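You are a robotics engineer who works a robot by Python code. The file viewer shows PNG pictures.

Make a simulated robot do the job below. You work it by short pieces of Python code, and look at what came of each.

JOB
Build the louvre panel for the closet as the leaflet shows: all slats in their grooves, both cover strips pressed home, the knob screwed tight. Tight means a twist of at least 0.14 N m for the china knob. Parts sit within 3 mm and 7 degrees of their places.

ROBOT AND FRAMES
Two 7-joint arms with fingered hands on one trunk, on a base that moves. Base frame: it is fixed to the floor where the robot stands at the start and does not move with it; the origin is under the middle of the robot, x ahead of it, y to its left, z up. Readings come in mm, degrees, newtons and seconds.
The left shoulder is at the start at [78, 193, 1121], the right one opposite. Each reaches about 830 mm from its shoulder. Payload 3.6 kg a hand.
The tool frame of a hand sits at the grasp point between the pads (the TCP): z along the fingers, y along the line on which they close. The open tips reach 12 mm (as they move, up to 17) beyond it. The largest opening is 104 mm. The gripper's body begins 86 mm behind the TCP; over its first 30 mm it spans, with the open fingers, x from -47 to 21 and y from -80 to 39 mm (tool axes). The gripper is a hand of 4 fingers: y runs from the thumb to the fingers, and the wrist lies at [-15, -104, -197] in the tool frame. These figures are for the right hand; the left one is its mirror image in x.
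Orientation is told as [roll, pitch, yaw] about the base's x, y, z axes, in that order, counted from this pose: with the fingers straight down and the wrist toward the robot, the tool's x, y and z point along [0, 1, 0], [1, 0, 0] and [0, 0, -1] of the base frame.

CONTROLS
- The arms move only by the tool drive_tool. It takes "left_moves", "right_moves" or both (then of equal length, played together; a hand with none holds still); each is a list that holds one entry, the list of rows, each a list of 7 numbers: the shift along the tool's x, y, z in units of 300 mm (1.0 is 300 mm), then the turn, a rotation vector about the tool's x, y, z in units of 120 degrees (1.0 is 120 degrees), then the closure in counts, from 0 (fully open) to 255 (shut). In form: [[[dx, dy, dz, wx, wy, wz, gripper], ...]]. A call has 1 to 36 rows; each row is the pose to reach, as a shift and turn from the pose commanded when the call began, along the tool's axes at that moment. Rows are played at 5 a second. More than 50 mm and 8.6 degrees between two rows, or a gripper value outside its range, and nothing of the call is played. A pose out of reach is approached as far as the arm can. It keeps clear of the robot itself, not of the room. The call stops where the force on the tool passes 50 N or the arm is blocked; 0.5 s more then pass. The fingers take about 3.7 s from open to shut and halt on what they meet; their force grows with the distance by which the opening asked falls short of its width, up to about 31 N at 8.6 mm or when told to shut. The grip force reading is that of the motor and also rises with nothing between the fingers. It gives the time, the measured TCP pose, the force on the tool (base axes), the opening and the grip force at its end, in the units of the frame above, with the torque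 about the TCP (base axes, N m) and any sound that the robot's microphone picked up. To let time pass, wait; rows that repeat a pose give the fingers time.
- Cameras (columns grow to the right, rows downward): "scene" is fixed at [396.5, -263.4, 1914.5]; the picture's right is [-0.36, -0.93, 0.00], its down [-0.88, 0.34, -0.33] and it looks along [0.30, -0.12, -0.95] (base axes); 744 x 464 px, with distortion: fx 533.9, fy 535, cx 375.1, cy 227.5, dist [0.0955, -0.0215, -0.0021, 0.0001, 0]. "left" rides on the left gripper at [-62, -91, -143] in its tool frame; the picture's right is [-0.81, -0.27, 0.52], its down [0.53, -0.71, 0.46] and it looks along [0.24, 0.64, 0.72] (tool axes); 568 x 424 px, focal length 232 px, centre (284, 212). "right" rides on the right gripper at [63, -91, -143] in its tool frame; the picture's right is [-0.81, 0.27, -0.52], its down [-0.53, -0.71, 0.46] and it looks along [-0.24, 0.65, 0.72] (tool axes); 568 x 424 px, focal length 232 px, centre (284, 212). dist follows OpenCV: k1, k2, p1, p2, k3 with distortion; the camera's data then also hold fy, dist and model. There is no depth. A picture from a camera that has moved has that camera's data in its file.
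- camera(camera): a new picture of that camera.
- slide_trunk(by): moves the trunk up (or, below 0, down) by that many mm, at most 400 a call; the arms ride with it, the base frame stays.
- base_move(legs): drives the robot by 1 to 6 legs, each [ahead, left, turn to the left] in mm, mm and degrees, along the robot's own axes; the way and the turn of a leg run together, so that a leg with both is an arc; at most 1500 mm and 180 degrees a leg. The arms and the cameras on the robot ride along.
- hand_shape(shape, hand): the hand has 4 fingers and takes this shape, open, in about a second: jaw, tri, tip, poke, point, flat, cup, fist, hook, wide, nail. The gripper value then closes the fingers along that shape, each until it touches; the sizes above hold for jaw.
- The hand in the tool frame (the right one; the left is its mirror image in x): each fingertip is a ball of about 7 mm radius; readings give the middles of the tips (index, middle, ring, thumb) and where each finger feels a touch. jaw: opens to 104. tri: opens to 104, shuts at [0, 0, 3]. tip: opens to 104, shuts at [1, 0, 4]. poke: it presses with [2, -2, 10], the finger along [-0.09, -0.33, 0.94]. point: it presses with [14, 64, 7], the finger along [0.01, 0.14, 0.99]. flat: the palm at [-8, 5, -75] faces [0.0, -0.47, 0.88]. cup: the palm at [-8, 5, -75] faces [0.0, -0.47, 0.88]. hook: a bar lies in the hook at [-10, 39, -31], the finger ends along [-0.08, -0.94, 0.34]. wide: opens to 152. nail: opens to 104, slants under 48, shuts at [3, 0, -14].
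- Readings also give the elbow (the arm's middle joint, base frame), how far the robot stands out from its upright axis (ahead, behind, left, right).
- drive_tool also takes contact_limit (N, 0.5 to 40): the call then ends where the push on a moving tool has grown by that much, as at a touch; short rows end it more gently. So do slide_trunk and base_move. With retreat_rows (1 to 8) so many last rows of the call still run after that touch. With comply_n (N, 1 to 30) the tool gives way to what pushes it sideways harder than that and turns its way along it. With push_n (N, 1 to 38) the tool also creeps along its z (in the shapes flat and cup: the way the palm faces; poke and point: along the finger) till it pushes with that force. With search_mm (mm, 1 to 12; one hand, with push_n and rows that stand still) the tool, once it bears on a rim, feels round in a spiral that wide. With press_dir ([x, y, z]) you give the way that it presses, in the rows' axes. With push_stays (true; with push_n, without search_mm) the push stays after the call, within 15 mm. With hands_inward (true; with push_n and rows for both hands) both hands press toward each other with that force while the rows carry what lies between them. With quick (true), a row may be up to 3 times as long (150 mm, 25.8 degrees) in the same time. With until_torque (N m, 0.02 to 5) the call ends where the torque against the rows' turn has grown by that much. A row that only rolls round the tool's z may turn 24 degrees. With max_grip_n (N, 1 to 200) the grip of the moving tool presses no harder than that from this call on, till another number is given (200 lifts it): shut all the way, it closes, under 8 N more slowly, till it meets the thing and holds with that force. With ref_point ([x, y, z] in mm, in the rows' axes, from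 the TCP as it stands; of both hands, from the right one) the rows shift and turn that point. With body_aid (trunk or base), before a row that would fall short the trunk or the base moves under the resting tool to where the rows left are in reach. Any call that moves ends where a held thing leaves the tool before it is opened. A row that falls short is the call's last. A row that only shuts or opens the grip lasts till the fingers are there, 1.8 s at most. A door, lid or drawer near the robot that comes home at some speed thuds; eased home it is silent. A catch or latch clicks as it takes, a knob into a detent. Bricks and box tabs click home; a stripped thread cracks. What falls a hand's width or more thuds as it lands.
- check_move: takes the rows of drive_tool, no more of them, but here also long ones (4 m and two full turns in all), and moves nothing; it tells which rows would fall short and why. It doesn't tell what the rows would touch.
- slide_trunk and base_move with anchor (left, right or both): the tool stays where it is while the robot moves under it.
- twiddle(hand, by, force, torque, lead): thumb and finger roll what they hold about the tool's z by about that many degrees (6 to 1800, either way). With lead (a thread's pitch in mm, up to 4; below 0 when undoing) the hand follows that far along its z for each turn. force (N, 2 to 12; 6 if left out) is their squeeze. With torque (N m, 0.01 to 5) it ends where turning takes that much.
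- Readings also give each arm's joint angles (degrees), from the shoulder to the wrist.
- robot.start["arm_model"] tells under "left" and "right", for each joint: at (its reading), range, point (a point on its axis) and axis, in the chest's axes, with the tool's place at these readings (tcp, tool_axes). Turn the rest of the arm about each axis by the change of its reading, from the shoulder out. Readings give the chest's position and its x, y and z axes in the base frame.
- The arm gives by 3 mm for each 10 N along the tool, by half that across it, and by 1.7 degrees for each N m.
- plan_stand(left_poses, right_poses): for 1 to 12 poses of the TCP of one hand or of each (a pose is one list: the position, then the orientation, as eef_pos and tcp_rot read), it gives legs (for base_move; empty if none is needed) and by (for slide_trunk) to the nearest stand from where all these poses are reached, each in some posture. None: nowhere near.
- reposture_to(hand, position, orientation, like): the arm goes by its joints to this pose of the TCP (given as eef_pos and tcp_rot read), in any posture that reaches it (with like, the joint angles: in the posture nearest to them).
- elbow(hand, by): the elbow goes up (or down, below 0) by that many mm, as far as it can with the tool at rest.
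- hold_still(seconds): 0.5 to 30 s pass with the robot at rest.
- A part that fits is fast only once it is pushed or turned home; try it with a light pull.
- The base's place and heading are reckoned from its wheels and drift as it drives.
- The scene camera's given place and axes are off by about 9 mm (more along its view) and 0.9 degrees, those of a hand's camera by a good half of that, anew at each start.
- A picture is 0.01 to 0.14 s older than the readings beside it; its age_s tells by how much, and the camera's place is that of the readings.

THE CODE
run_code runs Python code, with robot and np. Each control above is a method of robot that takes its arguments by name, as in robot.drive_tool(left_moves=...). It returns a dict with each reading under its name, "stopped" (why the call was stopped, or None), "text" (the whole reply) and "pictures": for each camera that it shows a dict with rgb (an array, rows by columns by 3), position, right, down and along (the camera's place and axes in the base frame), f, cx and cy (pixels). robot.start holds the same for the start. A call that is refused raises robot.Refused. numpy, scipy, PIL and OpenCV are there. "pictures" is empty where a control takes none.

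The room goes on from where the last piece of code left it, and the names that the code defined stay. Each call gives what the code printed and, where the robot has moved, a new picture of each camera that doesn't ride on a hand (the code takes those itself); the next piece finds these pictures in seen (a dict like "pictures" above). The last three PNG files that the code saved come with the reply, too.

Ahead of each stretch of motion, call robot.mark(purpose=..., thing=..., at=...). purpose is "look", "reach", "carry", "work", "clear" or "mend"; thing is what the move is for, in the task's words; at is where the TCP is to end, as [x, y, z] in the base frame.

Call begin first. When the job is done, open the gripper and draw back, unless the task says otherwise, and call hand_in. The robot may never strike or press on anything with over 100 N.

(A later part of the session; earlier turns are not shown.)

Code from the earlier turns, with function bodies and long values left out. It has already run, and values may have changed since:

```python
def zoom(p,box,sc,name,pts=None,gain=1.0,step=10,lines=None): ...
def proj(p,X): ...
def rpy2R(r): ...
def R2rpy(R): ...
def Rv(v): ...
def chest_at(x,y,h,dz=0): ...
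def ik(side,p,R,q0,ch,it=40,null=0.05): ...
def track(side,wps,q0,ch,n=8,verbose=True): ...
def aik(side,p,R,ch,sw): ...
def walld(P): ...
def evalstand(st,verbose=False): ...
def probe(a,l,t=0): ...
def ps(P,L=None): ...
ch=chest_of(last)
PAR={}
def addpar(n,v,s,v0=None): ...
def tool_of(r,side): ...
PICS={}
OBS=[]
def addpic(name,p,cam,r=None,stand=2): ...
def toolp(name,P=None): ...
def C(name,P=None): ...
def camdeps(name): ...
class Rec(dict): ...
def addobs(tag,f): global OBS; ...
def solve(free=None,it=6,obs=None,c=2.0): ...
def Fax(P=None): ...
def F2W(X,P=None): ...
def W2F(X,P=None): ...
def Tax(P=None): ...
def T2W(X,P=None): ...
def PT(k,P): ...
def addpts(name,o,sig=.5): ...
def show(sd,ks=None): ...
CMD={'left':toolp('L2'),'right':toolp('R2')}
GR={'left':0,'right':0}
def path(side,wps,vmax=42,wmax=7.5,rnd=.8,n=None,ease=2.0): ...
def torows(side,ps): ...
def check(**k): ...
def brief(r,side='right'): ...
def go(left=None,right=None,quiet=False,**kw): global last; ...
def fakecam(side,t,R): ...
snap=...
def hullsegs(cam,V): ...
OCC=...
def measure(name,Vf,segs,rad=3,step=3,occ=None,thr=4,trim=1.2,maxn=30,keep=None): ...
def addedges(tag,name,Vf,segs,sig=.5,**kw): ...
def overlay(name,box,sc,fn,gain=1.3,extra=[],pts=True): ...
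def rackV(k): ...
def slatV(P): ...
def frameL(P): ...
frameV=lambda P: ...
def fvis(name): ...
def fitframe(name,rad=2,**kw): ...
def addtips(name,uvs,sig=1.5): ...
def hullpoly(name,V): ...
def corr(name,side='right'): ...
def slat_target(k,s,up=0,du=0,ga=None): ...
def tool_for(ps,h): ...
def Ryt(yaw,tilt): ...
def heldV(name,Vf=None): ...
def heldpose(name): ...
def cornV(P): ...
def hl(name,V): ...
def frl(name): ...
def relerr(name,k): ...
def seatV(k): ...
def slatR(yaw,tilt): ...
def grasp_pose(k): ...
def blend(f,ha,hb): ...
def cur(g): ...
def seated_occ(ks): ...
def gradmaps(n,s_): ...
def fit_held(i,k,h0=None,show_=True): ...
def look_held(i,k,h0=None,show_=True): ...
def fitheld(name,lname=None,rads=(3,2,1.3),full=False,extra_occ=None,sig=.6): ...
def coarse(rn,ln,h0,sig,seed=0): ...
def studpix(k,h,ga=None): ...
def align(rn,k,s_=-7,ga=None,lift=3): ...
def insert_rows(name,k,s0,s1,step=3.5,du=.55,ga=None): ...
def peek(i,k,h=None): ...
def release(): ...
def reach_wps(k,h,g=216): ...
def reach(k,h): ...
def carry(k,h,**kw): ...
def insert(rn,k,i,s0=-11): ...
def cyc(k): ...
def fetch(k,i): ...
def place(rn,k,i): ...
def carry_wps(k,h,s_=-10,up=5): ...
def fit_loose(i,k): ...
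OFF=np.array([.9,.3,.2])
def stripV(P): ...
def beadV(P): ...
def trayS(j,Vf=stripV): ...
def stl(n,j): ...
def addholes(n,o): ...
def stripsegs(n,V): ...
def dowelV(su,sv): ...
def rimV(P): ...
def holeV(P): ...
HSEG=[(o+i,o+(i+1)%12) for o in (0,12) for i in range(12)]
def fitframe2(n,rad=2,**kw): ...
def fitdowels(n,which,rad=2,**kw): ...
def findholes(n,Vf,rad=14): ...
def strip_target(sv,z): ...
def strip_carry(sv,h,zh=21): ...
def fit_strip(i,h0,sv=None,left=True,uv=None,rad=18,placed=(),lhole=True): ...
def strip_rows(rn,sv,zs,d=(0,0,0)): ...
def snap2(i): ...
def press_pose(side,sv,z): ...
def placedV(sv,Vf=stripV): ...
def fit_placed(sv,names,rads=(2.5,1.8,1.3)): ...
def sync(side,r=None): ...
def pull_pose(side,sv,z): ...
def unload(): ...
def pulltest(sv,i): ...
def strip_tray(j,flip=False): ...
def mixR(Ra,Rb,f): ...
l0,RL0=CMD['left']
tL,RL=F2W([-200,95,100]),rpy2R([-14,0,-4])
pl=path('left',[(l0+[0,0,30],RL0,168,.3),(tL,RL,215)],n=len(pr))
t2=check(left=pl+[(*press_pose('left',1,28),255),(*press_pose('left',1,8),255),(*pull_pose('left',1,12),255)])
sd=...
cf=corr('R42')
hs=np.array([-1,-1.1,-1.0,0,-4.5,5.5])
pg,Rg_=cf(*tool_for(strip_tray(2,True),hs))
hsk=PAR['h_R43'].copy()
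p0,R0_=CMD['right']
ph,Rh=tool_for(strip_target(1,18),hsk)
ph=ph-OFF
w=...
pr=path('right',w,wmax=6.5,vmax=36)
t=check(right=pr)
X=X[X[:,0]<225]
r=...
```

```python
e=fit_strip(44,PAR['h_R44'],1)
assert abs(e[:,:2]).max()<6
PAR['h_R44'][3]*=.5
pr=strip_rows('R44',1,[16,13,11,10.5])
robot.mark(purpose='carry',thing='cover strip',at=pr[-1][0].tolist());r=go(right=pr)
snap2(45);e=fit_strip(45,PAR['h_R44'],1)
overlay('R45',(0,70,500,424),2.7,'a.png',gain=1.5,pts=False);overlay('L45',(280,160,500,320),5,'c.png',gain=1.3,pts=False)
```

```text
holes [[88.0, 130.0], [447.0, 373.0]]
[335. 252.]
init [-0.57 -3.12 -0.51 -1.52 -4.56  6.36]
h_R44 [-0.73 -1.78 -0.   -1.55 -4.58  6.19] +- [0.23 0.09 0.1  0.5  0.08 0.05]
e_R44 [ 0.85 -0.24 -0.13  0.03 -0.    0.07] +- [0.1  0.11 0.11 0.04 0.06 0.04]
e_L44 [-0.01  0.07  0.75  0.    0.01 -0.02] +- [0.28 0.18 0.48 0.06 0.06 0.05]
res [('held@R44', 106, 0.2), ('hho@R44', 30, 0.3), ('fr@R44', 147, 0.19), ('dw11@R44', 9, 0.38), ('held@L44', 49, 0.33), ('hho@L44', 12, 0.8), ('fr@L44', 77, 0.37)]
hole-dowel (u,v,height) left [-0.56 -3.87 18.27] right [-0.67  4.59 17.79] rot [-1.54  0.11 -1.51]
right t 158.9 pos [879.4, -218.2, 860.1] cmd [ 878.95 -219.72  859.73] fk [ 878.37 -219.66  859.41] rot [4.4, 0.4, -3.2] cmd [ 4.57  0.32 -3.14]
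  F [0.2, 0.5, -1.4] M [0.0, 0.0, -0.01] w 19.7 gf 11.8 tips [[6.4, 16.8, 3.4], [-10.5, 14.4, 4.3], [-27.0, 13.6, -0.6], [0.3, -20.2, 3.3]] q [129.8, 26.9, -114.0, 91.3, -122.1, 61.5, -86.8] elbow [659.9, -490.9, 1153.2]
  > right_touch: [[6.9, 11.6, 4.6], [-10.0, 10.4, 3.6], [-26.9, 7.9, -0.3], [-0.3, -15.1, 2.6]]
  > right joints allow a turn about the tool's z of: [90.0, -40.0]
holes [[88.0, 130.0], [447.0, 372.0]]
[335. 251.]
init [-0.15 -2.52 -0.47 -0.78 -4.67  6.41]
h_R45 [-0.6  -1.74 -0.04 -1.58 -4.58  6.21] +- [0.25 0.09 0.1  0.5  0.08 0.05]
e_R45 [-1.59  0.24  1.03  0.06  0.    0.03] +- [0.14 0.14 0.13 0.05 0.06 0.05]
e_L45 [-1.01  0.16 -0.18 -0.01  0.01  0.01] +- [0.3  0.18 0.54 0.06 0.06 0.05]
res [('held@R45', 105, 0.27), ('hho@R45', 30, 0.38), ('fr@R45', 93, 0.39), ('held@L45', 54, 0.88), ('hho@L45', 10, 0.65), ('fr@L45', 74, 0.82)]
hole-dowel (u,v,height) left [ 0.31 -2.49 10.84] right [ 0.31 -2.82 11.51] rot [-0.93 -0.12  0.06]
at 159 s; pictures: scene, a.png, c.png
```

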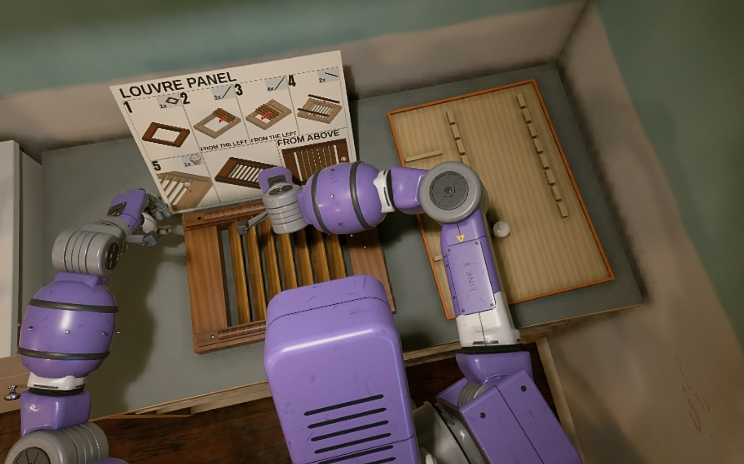

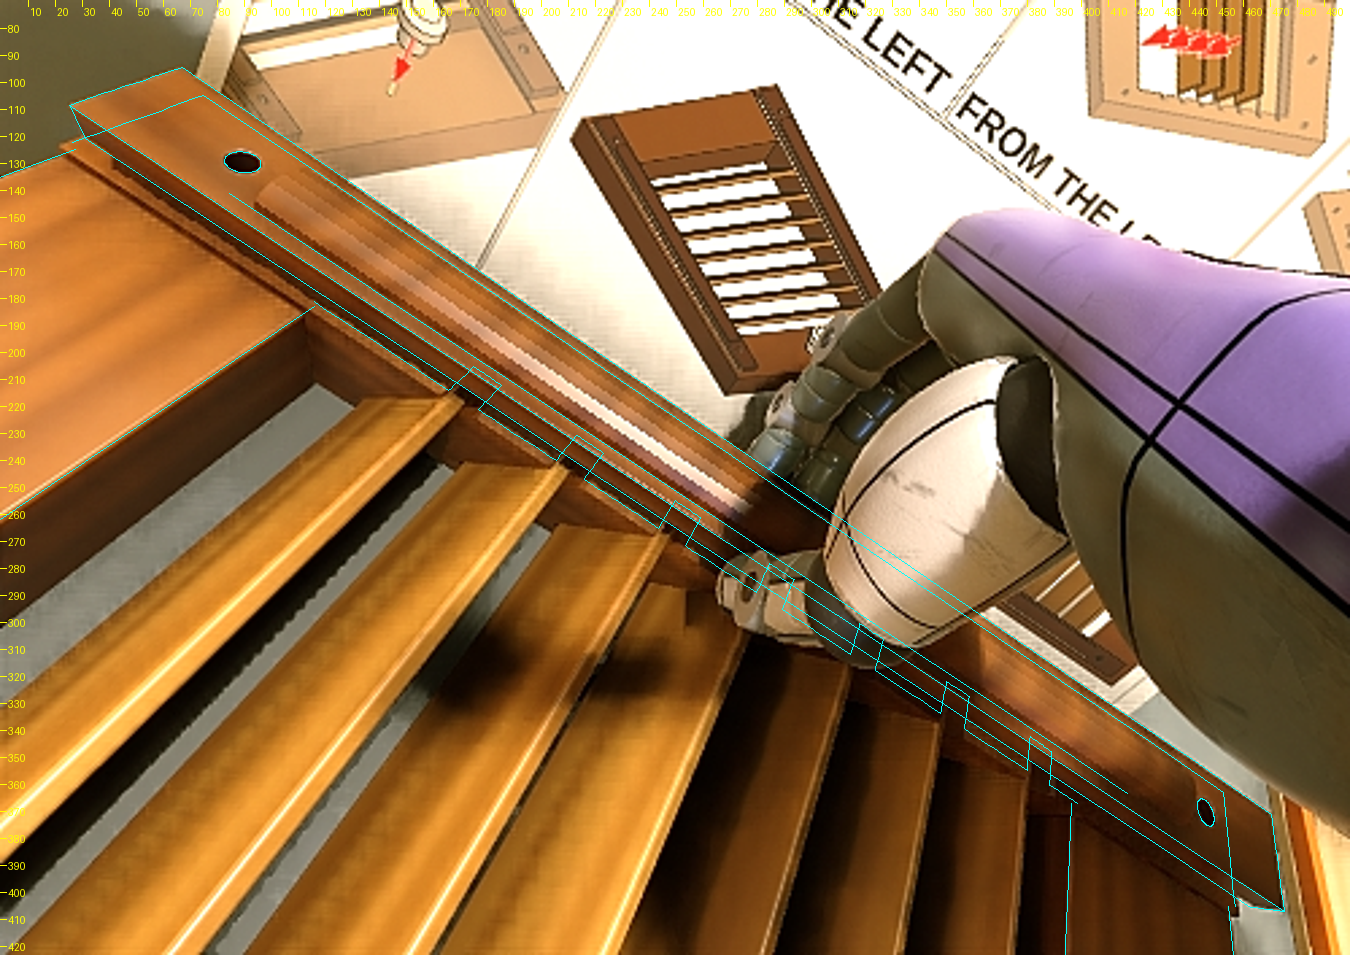

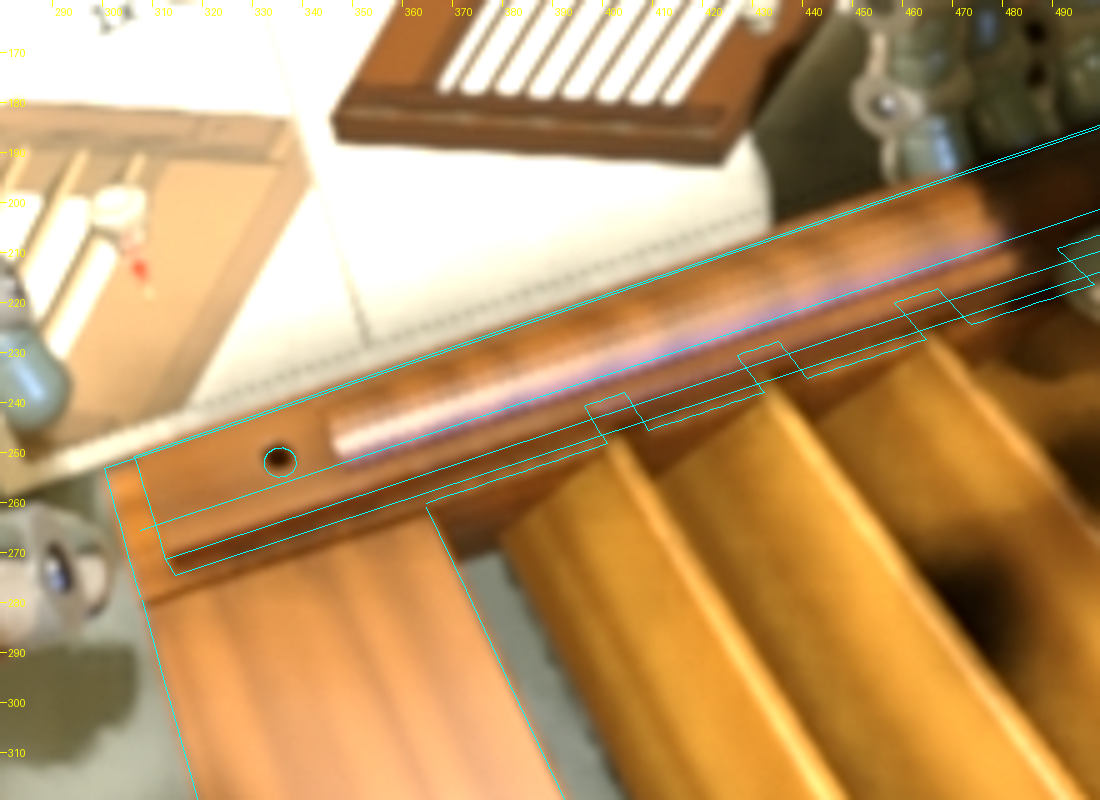

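```python
import inspect
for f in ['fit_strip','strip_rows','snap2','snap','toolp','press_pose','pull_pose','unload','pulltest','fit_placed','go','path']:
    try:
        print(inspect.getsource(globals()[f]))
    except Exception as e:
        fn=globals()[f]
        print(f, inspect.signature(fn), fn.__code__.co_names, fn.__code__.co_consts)
print(CMD, GR)
for n in ['R44','R45','L44','L45']:
    p=PICS[n]; print(n, [k for k in p.keys()], p['t'], R2rpy(p['R']), p['cmd'][0], toolp(n)[0], R2rpy(toolp(n)[1]))
```

```text
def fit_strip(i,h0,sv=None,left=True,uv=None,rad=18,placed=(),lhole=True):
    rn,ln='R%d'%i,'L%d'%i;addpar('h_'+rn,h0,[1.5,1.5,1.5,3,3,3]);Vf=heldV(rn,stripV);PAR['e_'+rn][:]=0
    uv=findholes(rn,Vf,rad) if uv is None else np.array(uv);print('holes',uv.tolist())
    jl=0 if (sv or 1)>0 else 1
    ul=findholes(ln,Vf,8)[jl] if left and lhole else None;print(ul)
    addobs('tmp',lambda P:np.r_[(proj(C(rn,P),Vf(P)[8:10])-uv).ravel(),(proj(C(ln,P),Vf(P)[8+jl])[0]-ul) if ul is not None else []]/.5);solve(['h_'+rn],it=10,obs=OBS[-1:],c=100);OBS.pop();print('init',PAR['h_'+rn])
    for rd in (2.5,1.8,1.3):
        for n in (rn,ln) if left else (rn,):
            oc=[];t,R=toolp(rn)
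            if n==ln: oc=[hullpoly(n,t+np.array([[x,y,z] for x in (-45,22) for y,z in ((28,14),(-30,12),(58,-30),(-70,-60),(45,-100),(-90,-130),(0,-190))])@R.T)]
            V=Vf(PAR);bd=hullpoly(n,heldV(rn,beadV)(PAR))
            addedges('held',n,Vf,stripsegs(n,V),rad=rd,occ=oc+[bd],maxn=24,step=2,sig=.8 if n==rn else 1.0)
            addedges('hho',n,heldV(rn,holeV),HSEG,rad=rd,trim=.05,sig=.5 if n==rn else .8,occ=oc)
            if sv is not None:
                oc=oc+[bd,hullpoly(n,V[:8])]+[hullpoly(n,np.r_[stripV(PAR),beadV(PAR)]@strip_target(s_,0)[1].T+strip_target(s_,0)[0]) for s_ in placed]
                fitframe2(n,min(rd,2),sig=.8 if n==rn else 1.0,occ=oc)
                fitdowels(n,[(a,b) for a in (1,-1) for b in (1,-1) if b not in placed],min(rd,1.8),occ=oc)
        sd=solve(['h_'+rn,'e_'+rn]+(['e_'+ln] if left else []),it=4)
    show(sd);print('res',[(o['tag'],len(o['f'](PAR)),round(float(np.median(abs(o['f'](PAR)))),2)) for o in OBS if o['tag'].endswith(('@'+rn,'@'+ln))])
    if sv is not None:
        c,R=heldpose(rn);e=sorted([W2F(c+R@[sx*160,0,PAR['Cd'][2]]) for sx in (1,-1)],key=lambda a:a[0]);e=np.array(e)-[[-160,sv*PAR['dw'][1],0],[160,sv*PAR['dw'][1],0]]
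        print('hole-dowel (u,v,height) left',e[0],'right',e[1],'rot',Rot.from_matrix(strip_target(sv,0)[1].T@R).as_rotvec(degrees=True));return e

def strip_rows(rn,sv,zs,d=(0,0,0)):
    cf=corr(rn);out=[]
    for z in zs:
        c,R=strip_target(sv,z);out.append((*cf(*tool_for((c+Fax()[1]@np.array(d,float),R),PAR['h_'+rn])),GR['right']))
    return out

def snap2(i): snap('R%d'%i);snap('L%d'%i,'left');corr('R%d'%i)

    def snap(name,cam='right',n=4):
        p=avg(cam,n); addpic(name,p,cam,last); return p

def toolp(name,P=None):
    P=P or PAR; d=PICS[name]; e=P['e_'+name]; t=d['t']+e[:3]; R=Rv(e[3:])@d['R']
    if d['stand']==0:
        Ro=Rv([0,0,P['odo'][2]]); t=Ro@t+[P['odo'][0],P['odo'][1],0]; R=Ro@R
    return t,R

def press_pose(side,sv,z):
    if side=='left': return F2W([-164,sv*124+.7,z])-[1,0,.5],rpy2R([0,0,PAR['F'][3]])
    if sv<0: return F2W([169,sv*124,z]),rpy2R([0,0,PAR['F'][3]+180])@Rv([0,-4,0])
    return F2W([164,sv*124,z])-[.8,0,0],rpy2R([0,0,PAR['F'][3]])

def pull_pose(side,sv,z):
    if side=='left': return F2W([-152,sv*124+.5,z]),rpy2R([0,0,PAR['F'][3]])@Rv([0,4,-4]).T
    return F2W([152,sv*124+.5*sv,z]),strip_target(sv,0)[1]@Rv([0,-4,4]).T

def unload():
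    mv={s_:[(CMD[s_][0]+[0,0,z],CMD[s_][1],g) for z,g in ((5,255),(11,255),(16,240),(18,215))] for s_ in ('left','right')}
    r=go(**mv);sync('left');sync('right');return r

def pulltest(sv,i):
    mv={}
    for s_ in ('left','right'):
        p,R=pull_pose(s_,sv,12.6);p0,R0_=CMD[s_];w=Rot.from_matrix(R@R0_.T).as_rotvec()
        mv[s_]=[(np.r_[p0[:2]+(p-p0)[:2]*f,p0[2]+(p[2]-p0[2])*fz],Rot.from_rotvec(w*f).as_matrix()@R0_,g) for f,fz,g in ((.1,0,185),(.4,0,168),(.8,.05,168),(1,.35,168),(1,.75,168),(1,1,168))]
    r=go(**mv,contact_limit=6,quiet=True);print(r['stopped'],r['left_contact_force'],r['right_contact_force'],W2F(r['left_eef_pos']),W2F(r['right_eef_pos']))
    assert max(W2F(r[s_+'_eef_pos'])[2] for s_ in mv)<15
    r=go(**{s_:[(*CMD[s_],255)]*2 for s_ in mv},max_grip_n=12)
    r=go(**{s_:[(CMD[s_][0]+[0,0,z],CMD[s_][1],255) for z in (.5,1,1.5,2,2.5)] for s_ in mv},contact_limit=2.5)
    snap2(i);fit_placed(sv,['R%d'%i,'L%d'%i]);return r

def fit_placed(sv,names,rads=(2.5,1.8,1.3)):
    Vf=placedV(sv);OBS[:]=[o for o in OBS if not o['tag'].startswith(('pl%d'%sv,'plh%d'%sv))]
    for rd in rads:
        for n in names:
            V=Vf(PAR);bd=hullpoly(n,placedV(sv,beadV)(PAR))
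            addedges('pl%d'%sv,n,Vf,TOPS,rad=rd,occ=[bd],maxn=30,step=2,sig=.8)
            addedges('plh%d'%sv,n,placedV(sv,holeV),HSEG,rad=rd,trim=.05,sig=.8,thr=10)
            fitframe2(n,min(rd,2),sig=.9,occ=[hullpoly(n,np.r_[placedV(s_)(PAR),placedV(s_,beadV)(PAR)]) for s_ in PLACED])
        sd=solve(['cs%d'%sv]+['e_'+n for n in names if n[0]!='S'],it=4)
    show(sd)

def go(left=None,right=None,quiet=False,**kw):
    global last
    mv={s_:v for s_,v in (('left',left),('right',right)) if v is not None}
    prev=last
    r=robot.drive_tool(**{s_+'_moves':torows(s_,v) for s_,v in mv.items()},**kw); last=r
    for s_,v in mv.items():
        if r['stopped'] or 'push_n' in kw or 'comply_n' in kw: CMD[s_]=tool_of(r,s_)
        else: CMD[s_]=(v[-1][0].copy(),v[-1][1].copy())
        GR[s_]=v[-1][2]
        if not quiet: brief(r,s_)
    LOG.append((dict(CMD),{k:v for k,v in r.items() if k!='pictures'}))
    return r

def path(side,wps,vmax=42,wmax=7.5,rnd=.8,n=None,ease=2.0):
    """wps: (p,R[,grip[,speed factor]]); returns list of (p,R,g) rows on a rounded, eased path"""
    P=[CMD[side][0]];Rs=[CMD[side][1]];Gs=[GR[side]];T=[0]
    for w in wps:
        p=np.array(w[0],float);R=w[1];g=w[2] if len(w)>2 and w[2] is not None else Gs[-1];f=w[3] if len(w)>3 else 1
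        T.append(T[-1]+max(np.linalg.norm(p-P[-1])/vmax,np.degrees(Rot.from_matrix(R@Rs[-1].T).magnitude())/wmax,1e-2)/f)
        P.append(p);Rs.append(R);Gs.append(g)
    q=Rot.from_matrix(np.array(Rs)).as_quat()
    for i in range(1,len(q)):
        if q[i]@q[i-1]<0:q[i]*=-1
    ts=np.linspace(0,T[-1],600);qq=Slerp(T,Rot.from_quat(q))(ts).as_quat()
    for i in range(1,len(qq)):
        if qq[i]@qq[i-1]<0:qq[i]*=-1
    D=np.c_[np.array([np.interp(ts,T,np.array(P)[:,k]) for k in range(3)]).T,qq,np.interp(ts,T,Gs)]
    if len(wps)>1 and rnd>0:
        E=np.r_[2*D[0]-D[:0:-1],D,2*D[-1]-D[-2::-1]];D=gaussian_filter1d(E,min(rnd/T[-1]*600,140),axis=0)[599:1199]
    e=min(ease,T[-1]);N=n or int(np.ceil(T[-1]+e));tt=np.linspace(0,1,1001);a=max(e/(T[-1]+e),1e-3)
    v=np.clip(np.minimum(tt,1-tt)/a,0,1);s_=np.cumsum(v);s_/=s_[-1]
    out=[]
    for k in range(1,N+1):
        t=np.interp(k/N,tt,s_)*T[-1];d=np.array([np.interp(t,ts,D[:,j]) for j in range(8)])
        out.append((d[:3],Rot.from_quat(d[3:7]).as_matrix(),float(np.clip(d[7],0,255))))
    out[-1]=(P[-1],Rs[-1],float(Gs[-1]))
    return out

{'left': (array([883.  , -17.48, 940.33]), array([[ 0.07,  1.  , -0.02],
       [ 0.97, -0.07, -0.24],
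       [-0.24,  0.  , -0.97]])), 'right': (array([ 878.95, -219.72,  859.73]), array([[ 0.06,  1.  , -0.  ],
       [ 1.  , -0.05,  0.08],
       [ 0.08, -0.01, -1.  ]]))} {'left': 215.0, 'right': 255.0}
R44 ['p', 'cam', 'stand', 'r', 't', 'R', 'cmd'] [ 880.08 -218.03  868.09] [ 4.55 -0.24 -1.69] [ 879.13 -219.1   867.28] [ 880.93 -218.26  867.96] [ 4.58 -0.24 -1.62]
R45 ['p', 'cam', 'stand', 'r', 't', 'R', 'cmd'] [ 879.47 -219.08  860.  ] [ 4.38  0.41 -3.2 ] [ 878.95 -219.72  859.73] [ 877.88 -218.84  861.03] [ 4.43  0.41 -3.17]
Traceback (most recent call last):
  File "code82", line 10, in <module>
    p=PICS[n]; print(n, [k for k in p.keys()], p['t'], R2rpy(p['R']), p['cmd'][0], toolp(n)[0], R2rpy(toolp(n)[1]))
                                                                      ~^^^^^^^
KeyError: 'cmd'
at 159 s; pictures: none, as the robot has not moved
```

```python
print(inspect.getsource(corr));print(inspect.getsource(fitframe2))
t44,R44=toolp('R44');c44=PICS['R44']['cmd'];c45=PICS['R45']['cmd']
PICS['R45']['t']=c45[0]+(t44-c44[0]);PICS['R45']['R']=R44@c44[1].T@c45[1]
PICS['L45']['t'],PICS['L45']['R']=toolp('L44');PAR['e_L45'][:]=0
OBS[:]=[o for o in OBS if not o['tag'].endswith(('@R45','@L45'))]
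e=fit_strip(45,PAR['h_R44'].copy(),1)
print(PAR['h_R44'],PAR['h_R45'],PAR['e_R45'],PAR['e_L45'])
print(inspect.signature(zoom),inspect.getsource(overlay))
```

```text
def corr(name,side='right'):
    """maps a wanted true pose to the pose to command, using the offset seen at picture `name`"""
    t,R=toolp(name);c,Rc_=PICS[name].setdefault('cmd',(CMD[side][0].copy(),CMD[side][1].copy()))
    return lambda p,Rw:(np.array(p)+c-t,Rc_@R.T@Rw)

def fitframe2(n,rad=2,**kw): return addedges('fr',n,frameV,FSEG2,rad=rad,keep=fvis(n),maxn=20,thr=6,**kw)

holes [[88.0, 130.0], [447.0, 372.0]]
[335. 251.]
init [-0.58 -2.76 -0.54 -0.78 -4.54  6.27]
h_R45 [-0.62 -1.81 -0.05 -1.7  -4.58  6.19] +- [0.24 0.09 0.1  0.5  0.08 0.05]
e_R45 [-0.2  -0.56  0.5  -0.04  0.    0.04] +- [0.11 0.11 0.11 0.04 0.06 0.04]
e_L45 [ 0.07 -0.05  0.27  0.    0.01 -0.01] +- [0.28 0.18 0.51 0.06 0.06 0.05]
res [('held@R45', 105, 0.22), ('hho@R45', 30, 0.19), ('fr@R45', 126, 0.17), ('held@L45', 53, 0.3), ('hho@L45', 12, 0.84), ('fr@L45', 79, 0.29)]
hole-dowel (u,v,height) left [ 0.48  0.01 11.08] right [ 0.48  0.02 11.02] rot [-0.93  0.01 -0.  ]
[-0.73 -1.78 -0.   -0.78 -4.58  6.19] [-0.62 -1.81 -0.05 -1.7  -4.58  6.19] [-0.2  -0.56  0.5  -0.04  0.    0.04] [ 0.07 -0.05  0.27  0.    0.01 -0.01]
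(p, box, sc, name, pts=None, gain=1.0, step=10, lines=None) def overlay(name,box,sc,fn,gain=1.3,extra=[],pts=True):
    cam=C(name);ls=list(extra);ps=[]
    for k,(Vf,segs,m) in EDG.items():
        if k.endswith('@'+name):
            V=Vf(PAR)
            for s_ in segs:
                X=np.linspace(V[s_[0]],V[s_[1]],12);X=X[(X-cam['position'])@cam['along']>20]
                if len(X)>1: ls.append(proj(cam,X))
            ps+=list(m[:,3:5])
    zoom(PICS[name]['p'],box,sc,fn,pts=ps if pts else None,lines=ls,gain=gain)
at 159 s; pictures: none, as the robot has not moved
```

```python
rows=strip_rows('R45',1,[10.3,9,7.5,6,4.5,3.3])
print([r[0] for r in rows])
robot.mark(purpose='carry',thing='cover strip',at=rows[-1][0].tolist())
r=go(right=rows,contact_limit=5)
snap2(46);e=fit_strip(46,PAR['h_R45'].copy(),1)
overlay('R46',(0,0,568,424),2,'a.png');overlay('L46',(200,150,480,350),4,'b.png')
```

```text
[array([ 879.17, -219.26,  858.95]), array([ 879.17, -219.26,  857.65]), array([ 879.17, -219.26,  856.15]), array([ 879.17, -219.26,  854.65]), array([ 879.17, -219.26,  853.15]), array([ 879.17, -219.26,  851.95])]
right t 160.7 pos [879.2, -218.0, 856.3] cmd [ 879.2 -218.   856.3] fk [ 879.3  -219.27  857.3 ] rot [4.7, 1.3, -3.2] cmd [ 4.7  1.3 -3.2]
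  F [0.1, 0.0, 0.7] M [0.01, 0.01, -0.01] w 19.5 gf 11.9 tips [[5.0, 17.3, 4.1], [-10.8, 15.2, 3.8], [-27.0, 13.6, -0.6], [0.3, -20.2, 3.3]] q [129.4, 26.9, -113.7, 90.4, -121.1, 60.9, -87.7] elbow [662.4, -491.2, 1149.8]
  > right_touch: [[5.9, 12.2, 3.3], [-10.2, 9.9, 3.8], [-27.4, 7.9, -0.1], [0.3, -15.1, 2.7]]
  > right joints allow a turn about the tool's z of: [90.0, -40.0]
  > stopped in row 6 (right hand): the force on the tool changed by as much as was asked; the commanded pose now lies on the row's line, as far along as the tool got
holes [[93.0, 129.0], [448.0, 376.0]]
[335. 250.]
init [-0.76 -2.41 -0.51 -1.74 -4.78  7.38]
h_R46 [-0.67 -1.45 -0.1  -1.49 -4.87  7.24] +- [0.25 0.09 0.1  0.5  0.08 0.05]
e_R46 [-0.2   0.06  0.62  0.08 -0.01 -0.08] +- [0.16 0.13 0.12 0.05 0.06 0.05]
e_L46 [-0.66  0.11  0.08 -0.    0.02 -0.  ] +- [0.3  0.18 0.54 0.06 0.06 0.05]
res [('held@R46', 108, 0.24), ('hho@R46', 29, 0.36), ('fr@R46', 75, 0.45), ('held@L46', 51, 0.52), ('hho@L46', 12, 0.87), ('fr@L46', 72, 0.44)]
hole-dowel (u,v,height) left [0.15 1.62 6.76] right [ 0.08 -4.83  7.79] rot [ 0.11 -0.18  1.15]
at 161 s; pictures: scene, a.png, b.png
```

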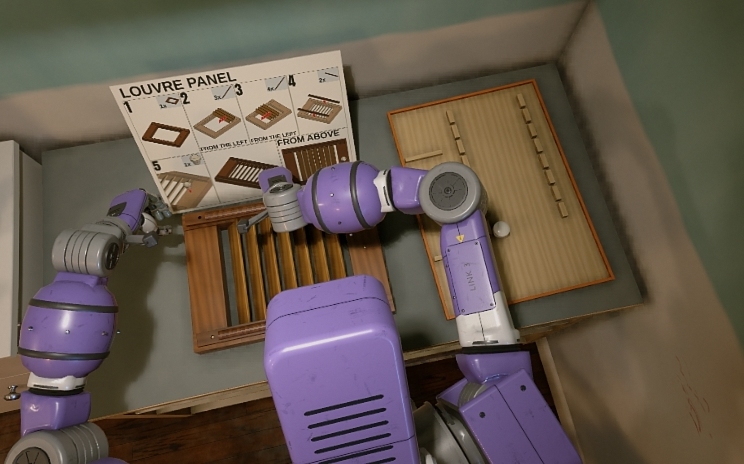

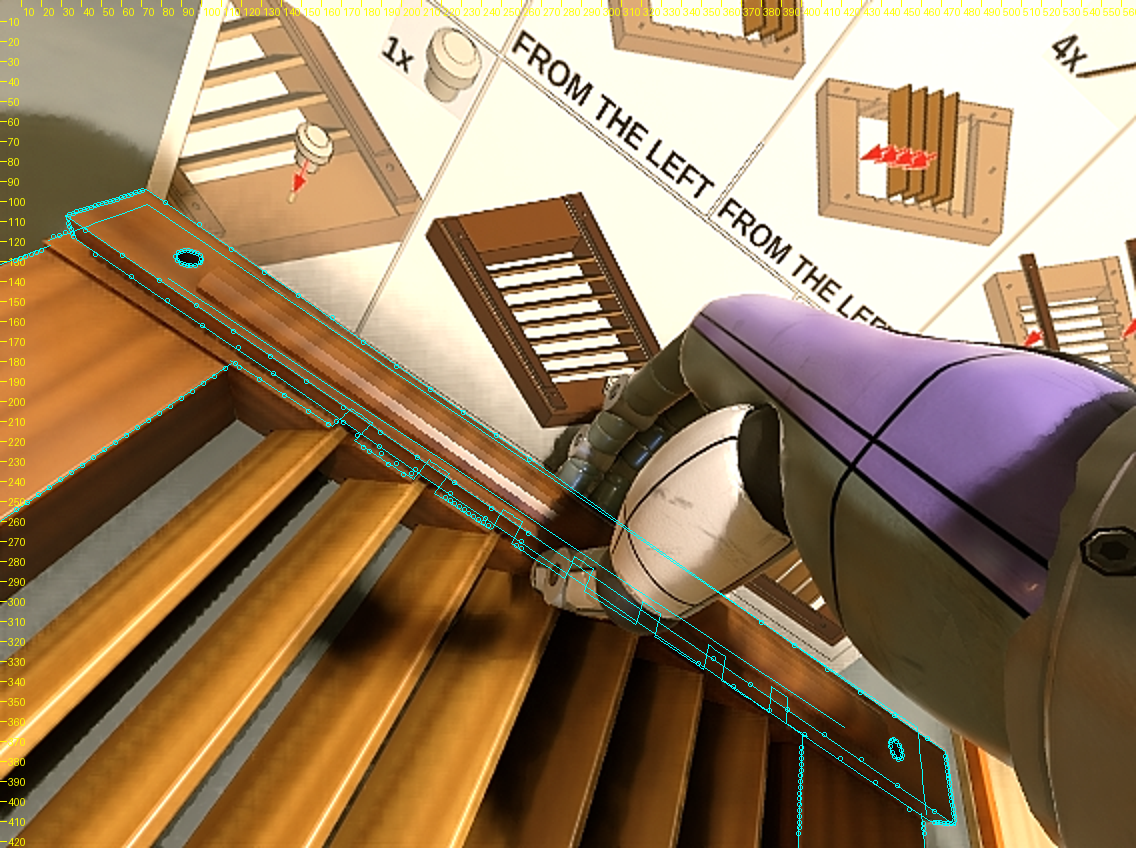

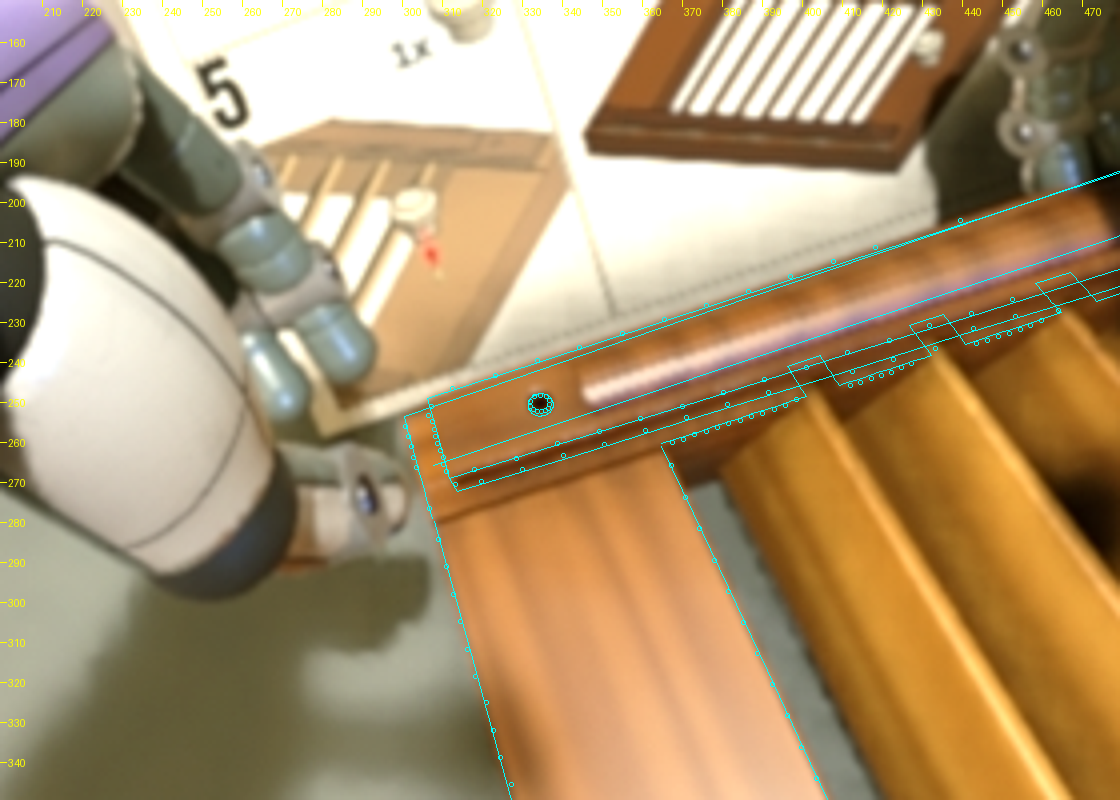

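```python
t45,R45=toolp('R45');c45=PICS['R45']['cmd']
Rc=rows[-1][1]
print(R2rpy(Rc))
best=[]
for z in (855.5,856.3,857.3):
    cm=(np.array([879.17,-219.26,z]),Rc)
    PICS['R46']['t']=cm[0]+(t45-c45[0]);PICS['R46']['R']=R45@c45[1].T@cm[1]
    PICS['L46']['t'],PICS['L46']['R']=toolp('L45');PAR['e_L46'][:]=0
    OBS[:]=[o for o in OBS if not o['tag'].endswith(('@R46','@L46'))]
    e=fit_strip(46,PAR['h_R45'].copy(),1);print('true-off',toolp('R46')[0]-(t45-c45[0]),R2rpy(toolp('R46')[1]))
overlay('R46',(20,80,220,230),6,'a.png');overlay('R46',(340,280,540,424),6,'b.png',gain=2.5)
zoom(PICS['L46']['p'],(290,220,380,290),12,'c.png',gain=1.5)
```

```text
[ 4.66  1.25 -3.14]
holes [[93.0, 129.0], [448.0, 376.0]]
[335. 250.]
init [-0.96 -2.57 -0.5  -1.74 -4.73  7.3 ]
h_R46 [-0.83 -1.53 -0.15 -1.59 -4.83  7.2 ] +- [0.25 0.09 0.1  0.49 0.08 0.05]
e_R46 [-0.27  0.09  0.31  0.08 -0.02 -0.06] +- [0.11 0.12 0.12 0.05 0.06 0.04]
e_L46 [-0.36  0.02  0.11  0.    0.02 -0.02] +- [0.29 0.18 0.52 0.06 0.06 0.05]
res [('held@R46', 108, 0.22), ('hho@R46', 30, 0.26), ('fr@R46', 119, 0.18), ('held@L46', 51, 0.29), ('hho@L46', 12, 0.83), ('fr@L46', 78, 0.3)]
hole-dowel (u,v,height) left [0.19 2.98 6.7 ] right [ 0.13 -2.99  7.76] rot [ 0.13 -0.19  1.07]
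true-off [ 878.9  -219.17  855.81] [ 4.74  1.43 -3.19]
holes [[93.0, 129.0], [448.0, 376.0]]
[335. 250.]
init [-0.98 -2.61 -0.48 -1.74 -4.74  7.28]
h_R46 [-0.82 -1.53 -0.15 -1.59 -4.83  7.2 ] +- [0.25 0.09 0.1  0.49 0.08 0.05]
e_R46 [-0.29  0.08 -0.46  0.08 -0.03 -0.06] +- [0.1  0.12 0.12 0.05 0.06 0.04]
e_L46 [-0.36  0.02  0.11  0.01  0.02 -0.02] +- [0.29 0.18 0.52 0.06 0.06 0.05]
res [('held@R46', 108, 0.22), ('hho@R46', 30, 0.25), ('fr@R46', 120, 0.18), ('held@L46', 51, 0.29), ('hho@L46', 12, 0.83), ('fr@L46', 78, 0.3)]
hole-dowel (u,v,height) left [0.2  2.97 6.72] right [ 0.14 -3.    7.79] rot [ 0.13 -0.19  1.07]
true-off [ 878.88 -219.18  855.84] [ 4.74  1.43 -3.19]
holes [[93.0, 129.0], [448.0, 376.0]]
[335. 250.]
init [-1.   -2.66 -0.46 -1.74 -4.74  7.26]
h_R46 [-0.82 -1.52 -0.15 -1.59 -4.83  7.2 ] +- [0.25 0.09 0.1  0.49 0.08 0.05]
e_R46 [-0.3   0.08 -1.43  0.08 -0.03 -0.06] +- [0.11 0.12 0.12 0.05 0.06 0.04]
e_L46 [-0.35  0.02  0.09  0.01  0.02 -0.02] +- [0.29 0.18 0.51 0.06 0.06 0.05]
res [('held@R46', 108, 0.22), ('hho@R46', 30, 0.25), ('fr@R46', 118, 0.18), ('held@L46', 51, 0.3), ('hho@L46', 12, 0.83), ('fr@L46', 79, 0.29)]
hole-dowel (u,v,height) left [0.2  2.95 6.75] right [ 0.14 -3.01  7.82] rot [ 0.13 -0.19  1.07]
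true-off [ 878.87 -219.18  855.87] [ 4.74  1.43 -3.19]
at 161 s; pictures: a.png, b.png, c.png
```

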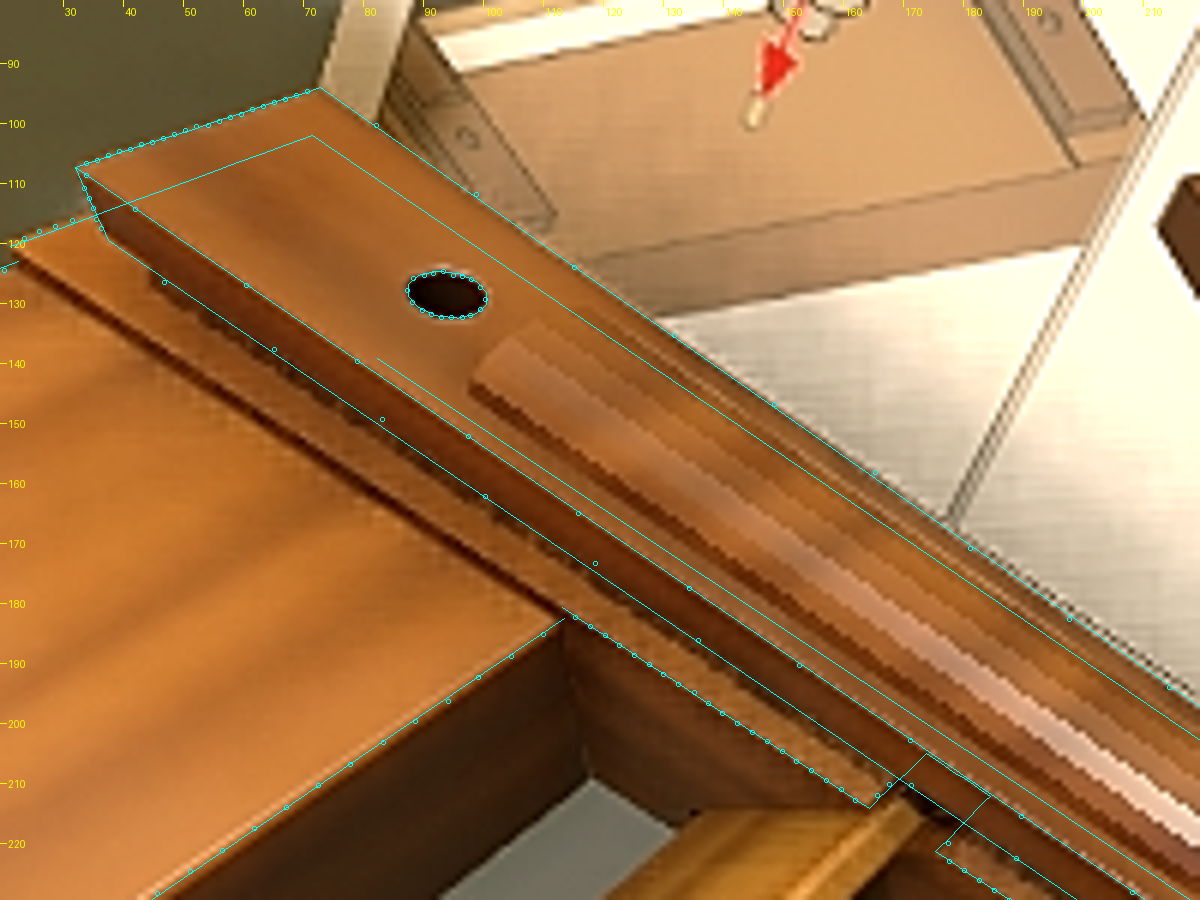

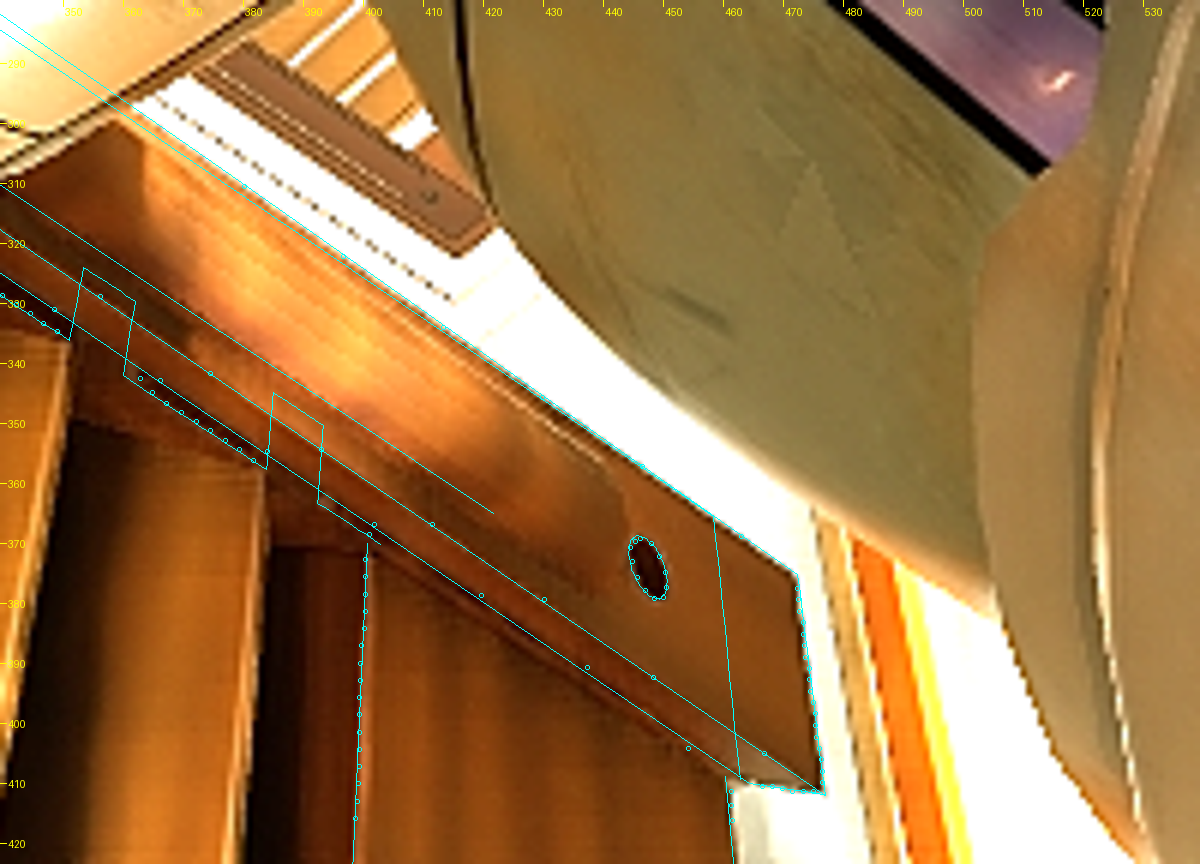

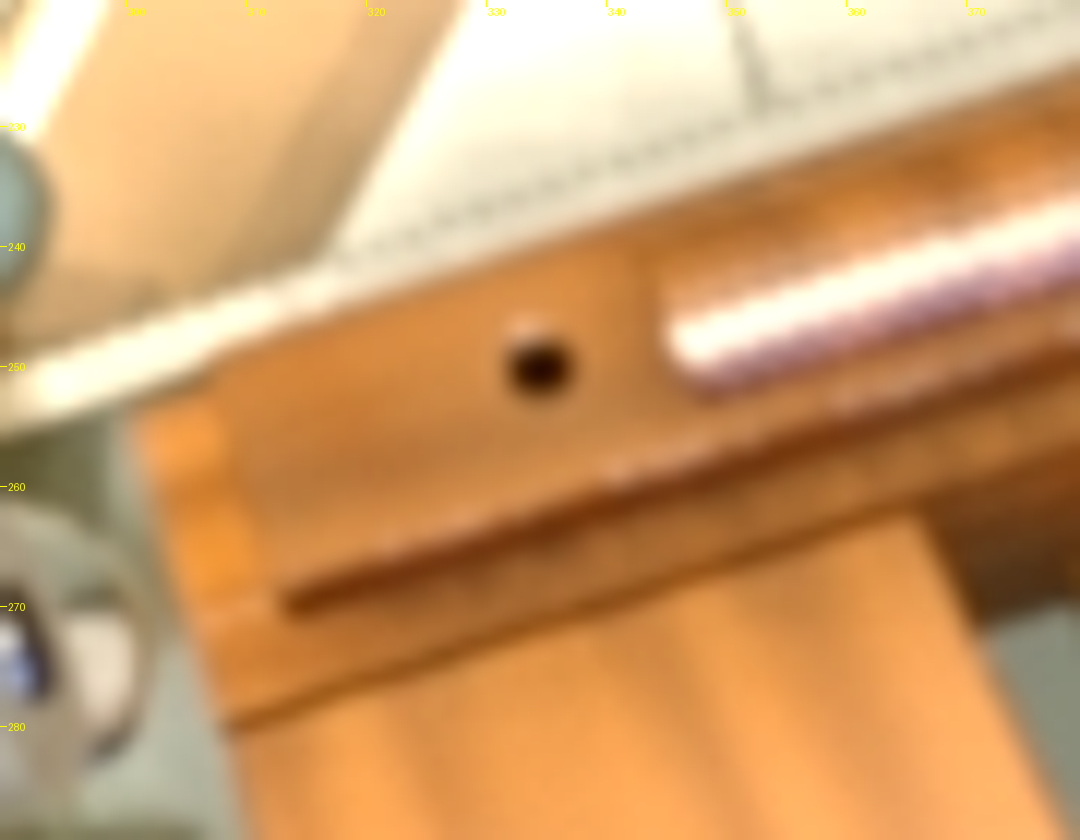

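```python
def refit(i,j,h=None,sv=1):
    # start the fit of picture i from the commanded pose plus the offset seen in picture j
    rn,ln,rj,lj='R%d'%i,'L%d'%i,'R%d'%j,'L%d'%j
    t,R=toolp(rj);cj=PICS[rj]['cmd'];ci=PICS[rn]['cmd']
    PICS[rn]['t']=ci[0]+(t-cj[0]);PICS[rn]['R']=R@cj[1].T@ci[1]
    PICS[ln]['t'],PICS[ln]['R']=toolp(lj);PAR['e_'+ln][:]=0
    OBS[:]=[o for o in OBS if not o['tag'].endswith(('@'+rn,'@'+ln))]
    return fit_strip(i,(PAR['h_'+rj] if h is None else h).copy(),sv)
print(PICS['R46']['cmd'][0],R2rpy(PICS['R46']['cmd'][1]),toolp('R46')[0])
# the robot's commanded pose lies on the row's line
CMD['right']=(np.array([879.17,-219.26,855.9]),Rc.copy());PICS['R46']['cmd']=(CMD['right'][0].copy(),Rc.copy())
rows=strip_rows('R46',1,[9.5,9.5])
p0,R0=CMD['right']
rows=[(p0+[0,0,1.5],R0,255),(rows[0][0],mixR(R0,rows[0][1],.6),255),rows[1]]
print([(r[0],R2rpy(r[1])) for r in rows])
```

```text
[ 879.2 -218.   856.3] [ 4.7  1.3 -3.2] [ 880.47 -218.91  857.04]
[(array([ 879.17, -219.26,  857.4 ]), array([ 4.66,  1.25, -3.14])), (array([ 879.19, -219.1 ,  858.12]), array([ 4.76,  1.16, -2.5 ])), (array([ 879.19, -219.1 ,  858.12]), array([ 4.83,  1.1 , -2.07]))]
at 161 s; pictures: none, as the robot has not moved
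```

```python
robot.mark(purpose='mend',thing='cover strip',at=rows[-1][0].tolist())
r=go(right=rows)
snap2(47);e=refit(47,46);print(toolp('R47')[0],R2rpy(toolp('R47')[1]))
overlay('R47',(20,80,220,230),6,'a.png');overlay('R47',(340,280,540,424),6,'b.png',gain=2.5)
overlay('L47',(290,220,400,300),10,'c.png',gain=1.3)
```

```text
right t 161.4 pos [878.5, -219.7, 857.9] cmd [ 879.19 -219.1   858.12] fk [ 878.64 -220.1   857.71] rot [4.6, 1.2, -2.2] cmd [ 4.83  1.1  -2.07]
  F [-0.3, -0.8, -0.2] M [0.02, 0.02, 0.02] w 19.3 gf 11.8 tips [[5.0, 17.3, 4.1], [-10.8, 15.2, 3.8], [-27.1, 14.5, 1.3], [0.3, -20.2, 3.3]] q [129.5, 27.2, -113.7, 90.6, -120.9, 60.5, -88.9] elbow [662.4, -493.5, 1151.6]
  > right_touch: [[6.0, 11.4, 3.7], [-10.0, 9.8, 3.7], [-26.4, 8.6, 1.3], [0.2, -14.2, 2.9]]
  > right joints allow a turn about the tool's z of: [90.0, -40.0]
holes [[92.0, 128.0], [447.0, 375.0]]
[335. 252.]
init [-0.5  -2.46 -0.45 -1.6  -4.58  7.14]
h_R47 [-0.62 -1.39  0.16 -1.22 -4.56  7.11] +- [0.24 0.09 0.1  0.5  0.08 0.05]
e_R47 [-0.18 -0.61 -0.82 -0.03  0.   -0.05] +- [0.12 0.12 0.12 0.05 0.06 0.05]
e_L47 [ 0.02  0.02  0.11 -0.    0.01 -0.01] +- [0.29 0.18 0.54 0.06 0.06 0.05]
res [('held@R47', 107, 0.25), ('hho@R47', 30, 0.32), ('fr@R47', 109, 0.18), ('held@L47', 53, 0.44), ('hho@L47', 12, 0.83), ('fr@L47', 73, 0.27)]
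hole-dowel (u,v,height) left [ 0.36 -0.2   9.02] right [0.36 0.11 7.77] rot [ 0.38  0.22 -0.06]
[ 880.3  -219.35  858.44] [ 4.89  1.28 -2.17]
at 161 s; pictures: scene, a.png, b.png, c.png
```

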